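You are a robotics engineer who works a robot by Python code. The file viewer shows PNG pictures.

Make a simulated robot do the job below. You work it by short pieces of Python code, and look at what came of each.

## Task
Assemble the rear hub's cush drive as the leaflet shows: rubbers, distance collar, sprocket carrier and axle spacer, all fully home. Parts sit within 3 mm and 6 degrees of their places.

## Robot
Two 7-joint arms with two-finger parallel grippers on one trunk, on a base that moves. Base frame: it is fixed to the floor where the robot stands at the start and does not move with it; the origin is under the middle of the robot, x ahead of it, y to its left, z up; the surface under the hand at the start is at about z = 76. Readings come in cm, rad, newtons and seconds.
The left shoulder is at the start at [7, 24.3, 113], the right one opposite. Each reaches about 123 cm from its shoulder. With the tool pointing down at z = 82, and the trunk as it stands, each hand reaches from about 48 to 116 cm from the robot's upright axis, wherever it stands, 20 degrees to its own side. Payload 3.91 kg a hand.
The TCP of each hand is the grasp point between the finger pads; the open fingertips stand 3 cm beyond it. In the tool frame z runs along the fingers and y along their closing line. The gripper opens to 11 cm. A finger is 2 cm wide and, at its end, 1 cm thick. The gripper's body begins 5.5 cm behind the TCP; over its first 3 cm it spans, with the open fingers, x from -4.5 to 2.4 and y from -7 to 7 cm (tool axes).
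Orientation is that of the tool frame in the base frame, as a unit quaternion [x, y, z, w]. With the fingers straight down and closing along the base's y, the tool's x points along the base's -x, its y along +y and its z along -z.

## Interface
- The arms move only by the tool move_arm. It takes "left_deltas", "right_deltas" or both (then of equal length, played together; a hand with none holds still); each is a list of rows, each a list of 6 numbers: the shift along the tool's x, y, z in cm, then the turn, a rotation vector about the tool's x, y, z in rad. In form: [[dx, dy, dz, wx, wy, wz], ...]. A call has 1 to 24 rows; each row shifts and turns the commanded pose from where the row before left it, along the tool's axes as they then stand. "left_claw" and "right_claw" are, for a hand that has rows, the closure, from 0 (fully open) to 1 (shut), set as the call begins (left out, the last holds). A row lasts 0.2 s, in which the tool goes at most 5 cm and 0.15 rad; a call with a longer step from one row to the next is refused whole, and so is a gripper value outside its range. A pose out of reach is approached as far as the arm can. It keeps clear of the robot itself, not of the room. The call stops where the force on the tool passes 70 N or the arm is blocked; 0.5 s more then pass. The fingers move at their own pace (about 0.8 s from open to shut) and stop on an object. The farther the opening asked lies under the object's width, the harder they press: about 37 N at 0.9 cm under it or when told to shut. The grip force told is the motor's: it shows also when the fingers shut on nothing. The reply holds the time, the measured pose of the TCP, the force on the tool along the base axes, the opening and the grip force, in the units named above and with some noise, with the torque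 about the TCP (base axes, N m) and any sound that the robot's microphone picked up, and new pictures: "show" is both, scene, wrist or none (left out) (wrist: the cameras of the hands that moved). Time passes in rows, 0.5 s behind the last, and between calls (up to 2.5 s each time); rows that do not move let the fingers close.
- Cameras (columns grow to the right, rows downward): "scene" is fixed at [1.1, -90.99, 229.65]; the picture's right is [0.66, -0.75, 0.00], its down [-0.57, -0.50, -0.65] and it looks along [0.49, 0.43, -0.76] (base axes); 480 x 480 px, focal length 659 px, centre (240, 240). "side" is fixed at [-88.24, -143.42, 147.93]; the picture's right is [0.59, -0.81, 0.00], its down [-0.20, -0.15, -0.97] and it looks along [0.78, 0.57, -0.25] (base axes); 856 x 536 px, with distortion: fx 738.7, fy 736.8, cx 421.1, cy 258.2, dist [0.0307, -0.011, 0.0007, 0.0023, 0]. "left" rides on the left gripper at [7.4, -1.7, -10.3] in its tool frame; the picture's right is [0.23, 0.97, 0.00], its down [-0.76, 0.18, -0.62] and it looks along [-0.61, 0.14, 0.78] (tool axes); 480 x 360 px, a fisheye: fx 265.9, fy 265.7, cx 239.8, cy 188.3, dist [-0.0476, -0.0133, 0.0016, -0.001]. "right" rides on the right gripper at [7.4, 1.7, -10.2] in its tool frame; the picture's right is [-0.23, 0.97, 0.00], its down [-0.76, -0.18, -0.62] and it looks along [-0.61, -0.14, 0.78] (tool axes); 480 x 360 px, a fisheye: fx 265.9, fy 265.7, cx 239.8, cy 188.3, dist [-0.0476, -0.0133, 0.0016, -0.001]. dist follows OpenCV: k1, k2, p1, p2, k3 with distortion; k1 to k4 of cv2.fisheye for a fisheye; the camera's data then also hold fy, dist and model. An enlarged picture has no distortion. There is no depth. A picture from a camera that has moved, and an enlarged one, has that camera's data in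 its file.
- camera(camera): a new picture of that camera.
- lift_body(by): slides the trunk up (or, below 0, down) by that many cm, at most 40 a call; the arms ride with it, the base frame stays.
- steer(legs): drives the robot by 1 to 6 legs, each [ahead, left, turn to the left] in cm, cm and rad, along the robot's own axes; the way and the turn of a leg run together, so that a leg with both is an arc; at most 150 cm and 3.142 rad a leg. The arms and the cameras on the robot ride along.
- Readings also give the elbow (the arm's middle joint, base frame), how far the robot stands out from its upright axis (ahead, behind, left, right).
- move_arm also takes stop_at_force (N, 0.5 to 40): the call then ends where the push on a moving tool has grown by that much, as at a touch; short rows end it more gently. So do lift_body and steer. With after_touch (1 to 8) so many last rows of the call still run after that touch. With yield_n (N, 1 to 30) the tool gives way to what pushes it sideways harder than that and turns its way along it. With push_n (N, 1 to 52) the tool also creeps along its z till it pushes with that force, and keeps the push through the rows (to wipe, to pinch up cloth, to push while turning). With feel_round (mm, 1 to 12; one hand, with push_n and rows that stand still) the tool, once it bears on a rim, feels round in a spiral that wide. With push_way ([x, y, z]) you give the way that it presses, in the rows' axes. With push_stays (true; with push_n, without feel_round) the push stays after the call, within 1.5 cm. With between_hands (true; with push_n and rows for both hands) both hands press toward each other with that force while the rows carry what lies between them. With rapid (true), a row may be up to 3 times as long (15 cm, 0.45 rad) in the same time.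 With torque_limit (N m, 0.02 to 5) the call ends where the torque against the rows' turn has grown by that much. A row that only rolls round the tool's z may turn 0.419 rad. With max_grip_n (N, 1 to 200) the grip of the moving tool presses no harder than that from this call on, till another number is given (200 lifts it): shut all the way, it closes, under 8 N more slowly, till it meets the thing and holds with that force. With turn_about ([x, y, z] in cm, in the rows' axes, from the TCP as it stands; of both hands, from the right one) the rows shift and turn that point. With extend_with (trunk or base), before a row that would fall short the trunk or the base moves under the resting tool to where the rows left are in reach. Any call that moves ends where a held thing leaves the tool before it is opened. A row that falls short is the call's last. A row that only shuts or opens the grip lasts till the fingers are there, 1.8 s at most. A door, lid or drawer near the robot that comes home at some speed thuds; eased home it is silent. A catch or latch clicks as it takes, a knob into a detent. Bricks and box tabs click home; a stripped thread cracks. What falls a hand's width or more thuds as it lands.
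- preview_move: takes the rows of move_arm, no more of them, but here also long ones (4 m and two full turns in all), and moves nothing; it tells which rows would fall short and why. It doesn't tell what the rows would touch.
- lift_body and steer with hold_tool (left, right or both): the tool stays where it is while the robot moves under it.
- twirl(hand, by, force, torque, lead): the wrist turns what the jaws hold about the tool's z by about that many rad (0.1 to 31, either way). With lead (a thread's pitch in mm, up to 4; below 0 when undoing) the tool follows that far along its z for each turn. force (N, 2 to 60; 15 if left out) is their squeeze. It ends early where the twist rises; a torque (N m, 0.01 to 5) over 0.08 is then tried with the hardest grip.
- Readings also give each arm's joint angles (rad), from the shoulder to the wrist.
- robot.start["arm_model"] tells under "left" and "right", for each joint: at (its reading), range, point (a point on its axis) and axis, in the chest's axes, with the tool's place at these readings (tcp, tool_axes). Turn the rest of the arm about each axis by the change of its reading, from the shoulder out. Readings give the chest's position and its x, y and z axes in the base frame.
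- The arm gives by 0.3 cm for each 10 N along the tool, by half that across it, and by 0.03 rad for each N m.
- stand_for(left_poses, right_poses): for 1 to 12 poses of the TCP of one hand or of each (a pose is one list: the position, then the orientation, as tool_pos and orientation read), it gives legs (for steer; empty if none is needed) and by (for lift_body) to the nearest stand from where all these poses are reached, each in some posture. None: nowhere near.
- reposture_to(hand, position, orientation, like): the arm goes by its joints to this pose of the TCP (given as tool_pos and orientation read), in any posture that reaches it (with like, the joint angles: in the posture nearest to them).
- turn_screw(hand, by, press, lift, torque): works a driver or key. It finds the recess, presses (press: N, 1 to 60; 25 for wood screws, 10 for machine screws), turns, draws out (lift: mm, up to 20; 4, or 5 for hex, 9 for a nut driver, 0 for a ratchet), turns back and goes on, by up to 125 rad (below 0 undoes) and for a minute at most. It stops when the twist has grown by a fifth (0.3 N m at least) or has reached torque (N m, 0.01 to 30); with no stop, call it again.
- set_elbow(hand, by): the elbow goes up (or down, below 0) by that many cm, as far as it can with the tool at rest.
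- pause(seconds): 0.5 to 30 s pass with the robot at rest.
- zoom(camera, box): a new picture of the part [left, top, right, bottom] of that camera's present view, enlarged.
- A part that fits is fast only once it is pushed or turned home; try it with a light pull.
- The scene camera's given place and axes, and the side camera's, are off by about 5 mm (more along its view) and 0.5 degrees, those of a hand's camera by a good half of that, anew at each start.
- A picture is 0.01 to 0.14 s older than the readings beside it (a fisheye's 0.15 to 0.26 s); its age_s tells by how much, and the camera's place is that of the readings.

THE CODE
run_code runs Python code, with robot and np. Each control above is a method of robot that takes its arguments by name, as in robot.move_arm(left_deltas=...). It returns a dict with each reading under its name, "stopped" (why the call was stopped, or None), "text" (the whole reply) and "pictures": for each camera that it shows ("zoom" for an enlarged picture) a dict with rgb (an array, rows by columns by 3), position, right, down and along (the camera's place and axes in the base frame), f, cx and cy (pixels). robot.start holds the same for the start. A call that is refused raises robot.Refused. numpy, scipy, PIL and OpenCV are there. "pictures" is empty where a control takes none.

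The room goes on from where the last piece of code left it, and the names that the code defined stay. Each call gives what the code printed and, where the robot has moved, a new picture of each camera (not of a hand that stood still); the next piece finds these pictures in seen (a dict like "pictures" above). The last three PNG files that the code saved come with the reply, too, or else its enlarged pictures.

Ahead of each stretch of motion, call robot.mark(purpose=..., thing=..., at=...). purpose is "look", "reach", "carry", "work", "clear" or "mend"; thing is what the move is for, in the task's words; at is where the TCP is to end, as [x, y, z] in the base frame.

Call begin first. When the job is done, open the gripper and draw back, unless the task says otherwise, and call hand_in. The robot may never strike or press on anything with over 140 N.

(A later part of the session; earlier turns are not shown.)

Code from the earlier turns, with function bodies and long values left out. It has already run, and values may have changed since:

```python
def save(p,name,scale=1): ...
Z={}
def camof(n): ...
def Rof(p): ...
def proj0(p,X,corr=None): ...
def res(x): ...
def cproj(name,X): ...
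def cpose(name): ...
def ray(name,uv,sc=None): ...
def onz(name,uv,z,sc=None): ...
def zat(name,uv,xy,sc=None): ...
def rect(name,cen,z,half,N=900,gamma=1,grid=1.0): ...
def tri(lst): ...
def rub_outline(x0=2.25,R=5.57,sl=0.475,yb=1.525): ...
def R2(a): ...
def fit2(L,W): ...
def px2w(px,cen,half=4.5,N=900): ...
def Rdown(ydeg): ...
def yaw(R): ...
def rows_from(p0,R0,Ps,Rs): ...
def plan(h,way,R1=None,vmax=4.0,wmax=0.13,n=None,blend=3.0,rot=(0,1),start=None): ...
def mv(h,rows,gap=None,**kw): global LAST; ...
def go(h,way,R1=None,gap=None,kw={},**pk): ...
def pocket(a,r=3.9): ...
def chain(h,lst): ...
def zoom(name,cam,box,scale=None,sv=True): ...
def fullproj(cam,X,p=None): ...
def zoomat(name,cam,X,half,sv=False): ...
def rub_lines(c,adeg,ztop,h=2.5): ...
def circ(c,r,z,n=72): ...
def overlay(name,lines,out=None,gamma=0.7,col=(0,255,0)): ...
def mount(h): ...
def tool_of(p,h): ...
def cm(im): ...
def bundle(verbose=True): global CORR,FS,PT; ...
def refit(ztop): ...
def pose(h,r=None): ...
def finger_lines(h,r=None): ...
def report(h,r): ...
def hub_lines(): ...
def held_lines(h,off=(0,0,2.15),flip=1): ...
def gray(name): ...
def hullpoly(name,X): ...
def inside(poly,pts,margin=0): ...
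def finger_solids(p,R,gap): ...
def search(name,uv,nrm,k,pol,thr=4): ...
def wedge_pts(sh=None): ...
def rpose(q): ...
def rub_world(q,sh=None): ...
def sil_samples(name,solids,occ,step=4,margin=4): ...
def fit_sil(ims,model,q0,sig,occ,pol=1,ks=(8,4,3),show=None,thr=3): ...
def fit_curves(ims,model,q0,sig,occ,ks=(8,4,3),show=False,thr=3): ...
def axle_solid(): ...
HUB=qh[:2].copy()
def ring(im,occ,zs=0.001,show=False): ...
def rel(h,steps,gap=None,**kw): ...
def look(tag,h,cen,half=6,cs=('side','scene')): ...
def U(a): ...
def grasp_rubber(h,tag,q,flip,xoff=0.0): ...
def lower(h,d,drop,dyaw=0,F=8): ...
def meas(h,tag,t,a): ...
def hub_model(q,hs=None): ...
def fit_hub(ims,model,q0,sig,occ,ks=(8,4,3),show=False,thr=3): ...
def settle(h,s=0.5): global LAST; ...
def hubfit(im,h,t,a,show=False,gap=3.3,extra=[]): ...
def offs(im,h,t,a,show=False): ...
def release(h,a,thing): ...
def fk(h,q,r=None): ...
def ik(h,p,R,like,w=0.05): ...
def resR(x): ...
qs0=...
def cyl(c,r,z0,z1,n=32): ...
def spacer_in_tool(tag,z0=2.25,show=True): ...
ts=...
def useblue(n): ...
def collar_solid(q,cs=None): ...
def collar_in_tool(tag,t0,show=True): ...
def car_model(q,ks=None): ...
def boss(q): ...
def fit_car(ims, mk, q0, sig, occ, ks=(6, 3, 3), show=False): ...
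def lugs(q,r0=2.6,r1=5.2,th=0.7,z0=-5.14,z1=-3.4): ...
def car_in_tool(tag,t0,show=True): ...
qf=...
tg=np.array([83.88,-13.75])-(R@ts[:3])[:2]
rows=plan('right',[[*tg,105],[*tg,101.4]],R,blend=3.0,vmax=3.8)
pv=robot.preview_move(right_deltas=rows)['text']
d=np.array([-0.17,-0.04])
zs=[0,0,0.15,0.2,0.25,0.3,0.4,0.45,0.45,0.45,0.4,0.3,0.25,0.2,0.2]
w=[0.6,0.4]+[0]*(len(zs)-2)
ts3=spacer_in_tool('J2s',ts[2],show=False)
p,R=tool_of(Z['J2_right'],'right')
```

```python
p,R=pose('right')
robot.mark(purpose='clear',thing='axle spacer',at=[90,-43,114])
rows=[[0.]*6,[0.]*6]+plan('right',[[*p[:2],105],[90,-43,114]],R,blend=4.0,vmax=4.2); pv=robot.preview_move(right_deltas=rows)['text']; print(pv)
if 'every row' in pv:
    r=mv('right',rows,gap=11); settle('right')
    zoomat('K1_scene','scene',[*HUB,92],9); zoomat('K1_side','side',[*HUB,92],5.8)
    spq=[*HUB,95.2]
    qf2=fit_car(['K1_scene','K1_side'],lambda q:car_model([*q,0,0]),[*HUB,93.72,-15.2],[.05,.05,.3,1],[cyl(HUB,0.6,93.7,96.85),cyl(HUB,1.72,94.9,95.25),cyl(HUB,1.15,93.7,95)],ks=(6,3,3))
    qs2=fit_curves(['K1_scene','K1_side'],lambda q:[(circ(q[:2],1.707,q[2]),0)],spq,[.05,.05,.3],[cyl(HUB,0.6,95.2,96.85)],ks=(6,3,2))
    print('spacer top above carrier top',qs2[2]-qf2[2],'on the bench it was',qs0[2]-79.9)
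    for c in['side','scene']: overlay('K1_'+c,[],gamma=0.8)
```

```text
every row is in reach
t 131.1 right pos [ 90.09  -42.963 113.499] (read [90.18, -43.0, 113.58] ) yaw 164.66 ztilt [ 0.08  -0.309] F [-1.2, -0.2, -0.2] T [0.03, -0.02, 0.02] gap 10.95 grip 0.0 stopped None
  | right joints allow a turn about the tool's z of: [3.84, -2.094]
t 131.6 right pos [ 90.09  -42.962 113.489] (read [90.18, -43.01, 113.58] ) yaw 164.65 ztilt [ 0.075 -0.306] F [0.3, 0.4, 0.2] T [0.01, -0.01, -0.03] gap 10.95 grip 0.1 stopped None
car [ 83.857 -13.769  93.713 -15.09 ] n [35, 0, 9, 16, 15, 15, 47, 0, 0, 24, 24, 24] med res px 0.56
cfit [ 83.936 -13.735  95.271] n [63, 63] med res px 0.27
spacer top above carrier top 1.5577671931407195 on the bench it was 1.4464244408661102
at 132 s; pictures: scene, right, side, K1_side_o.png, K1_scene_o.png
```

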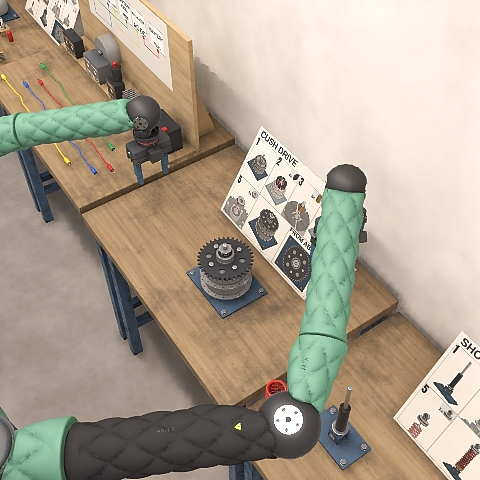

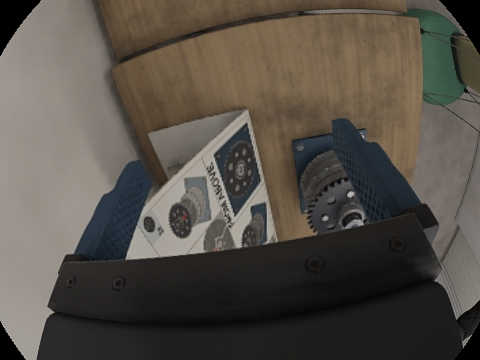

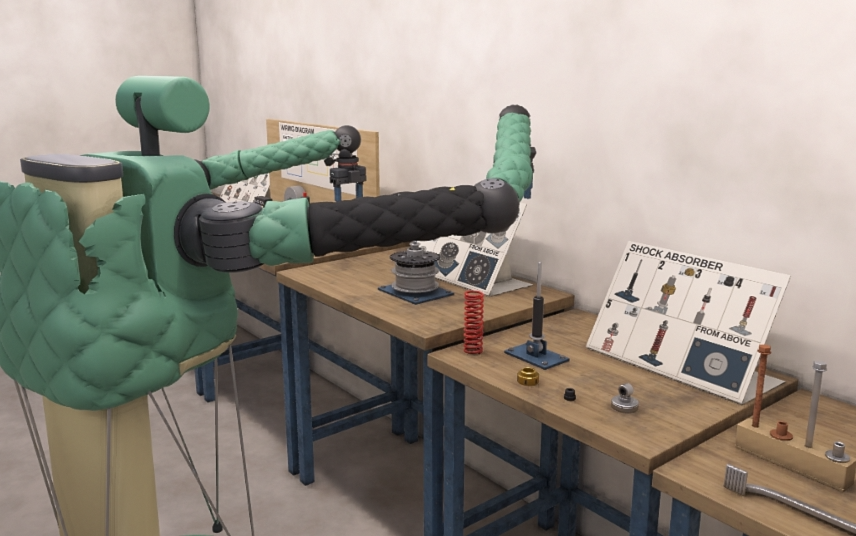

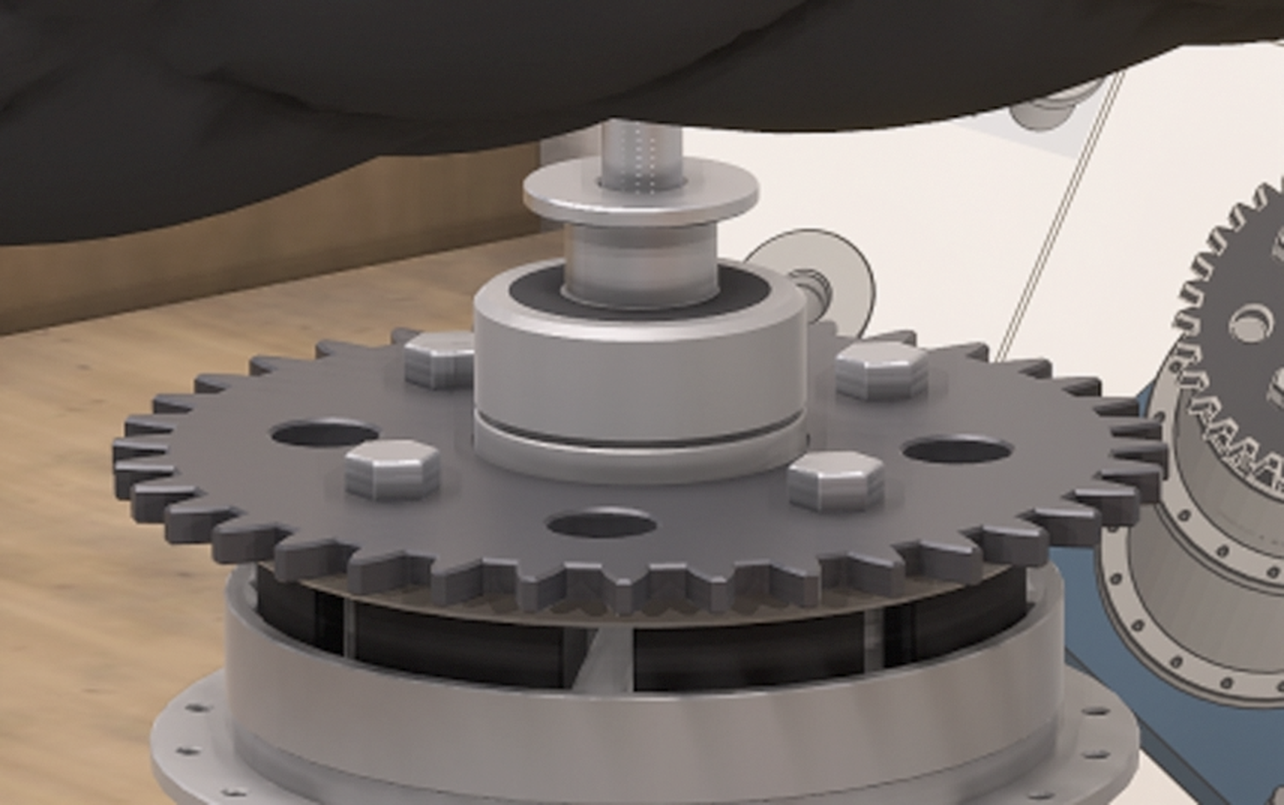

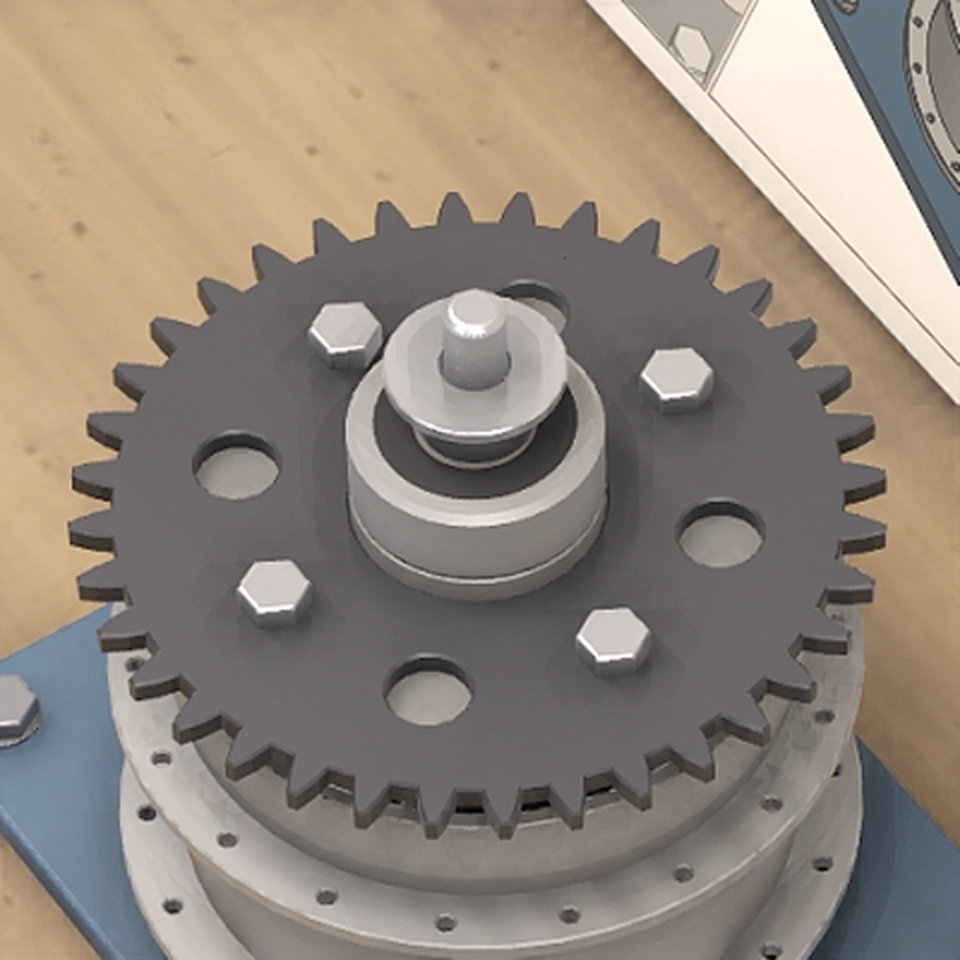

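Request:
hand_in()

```text
Handed in.
```

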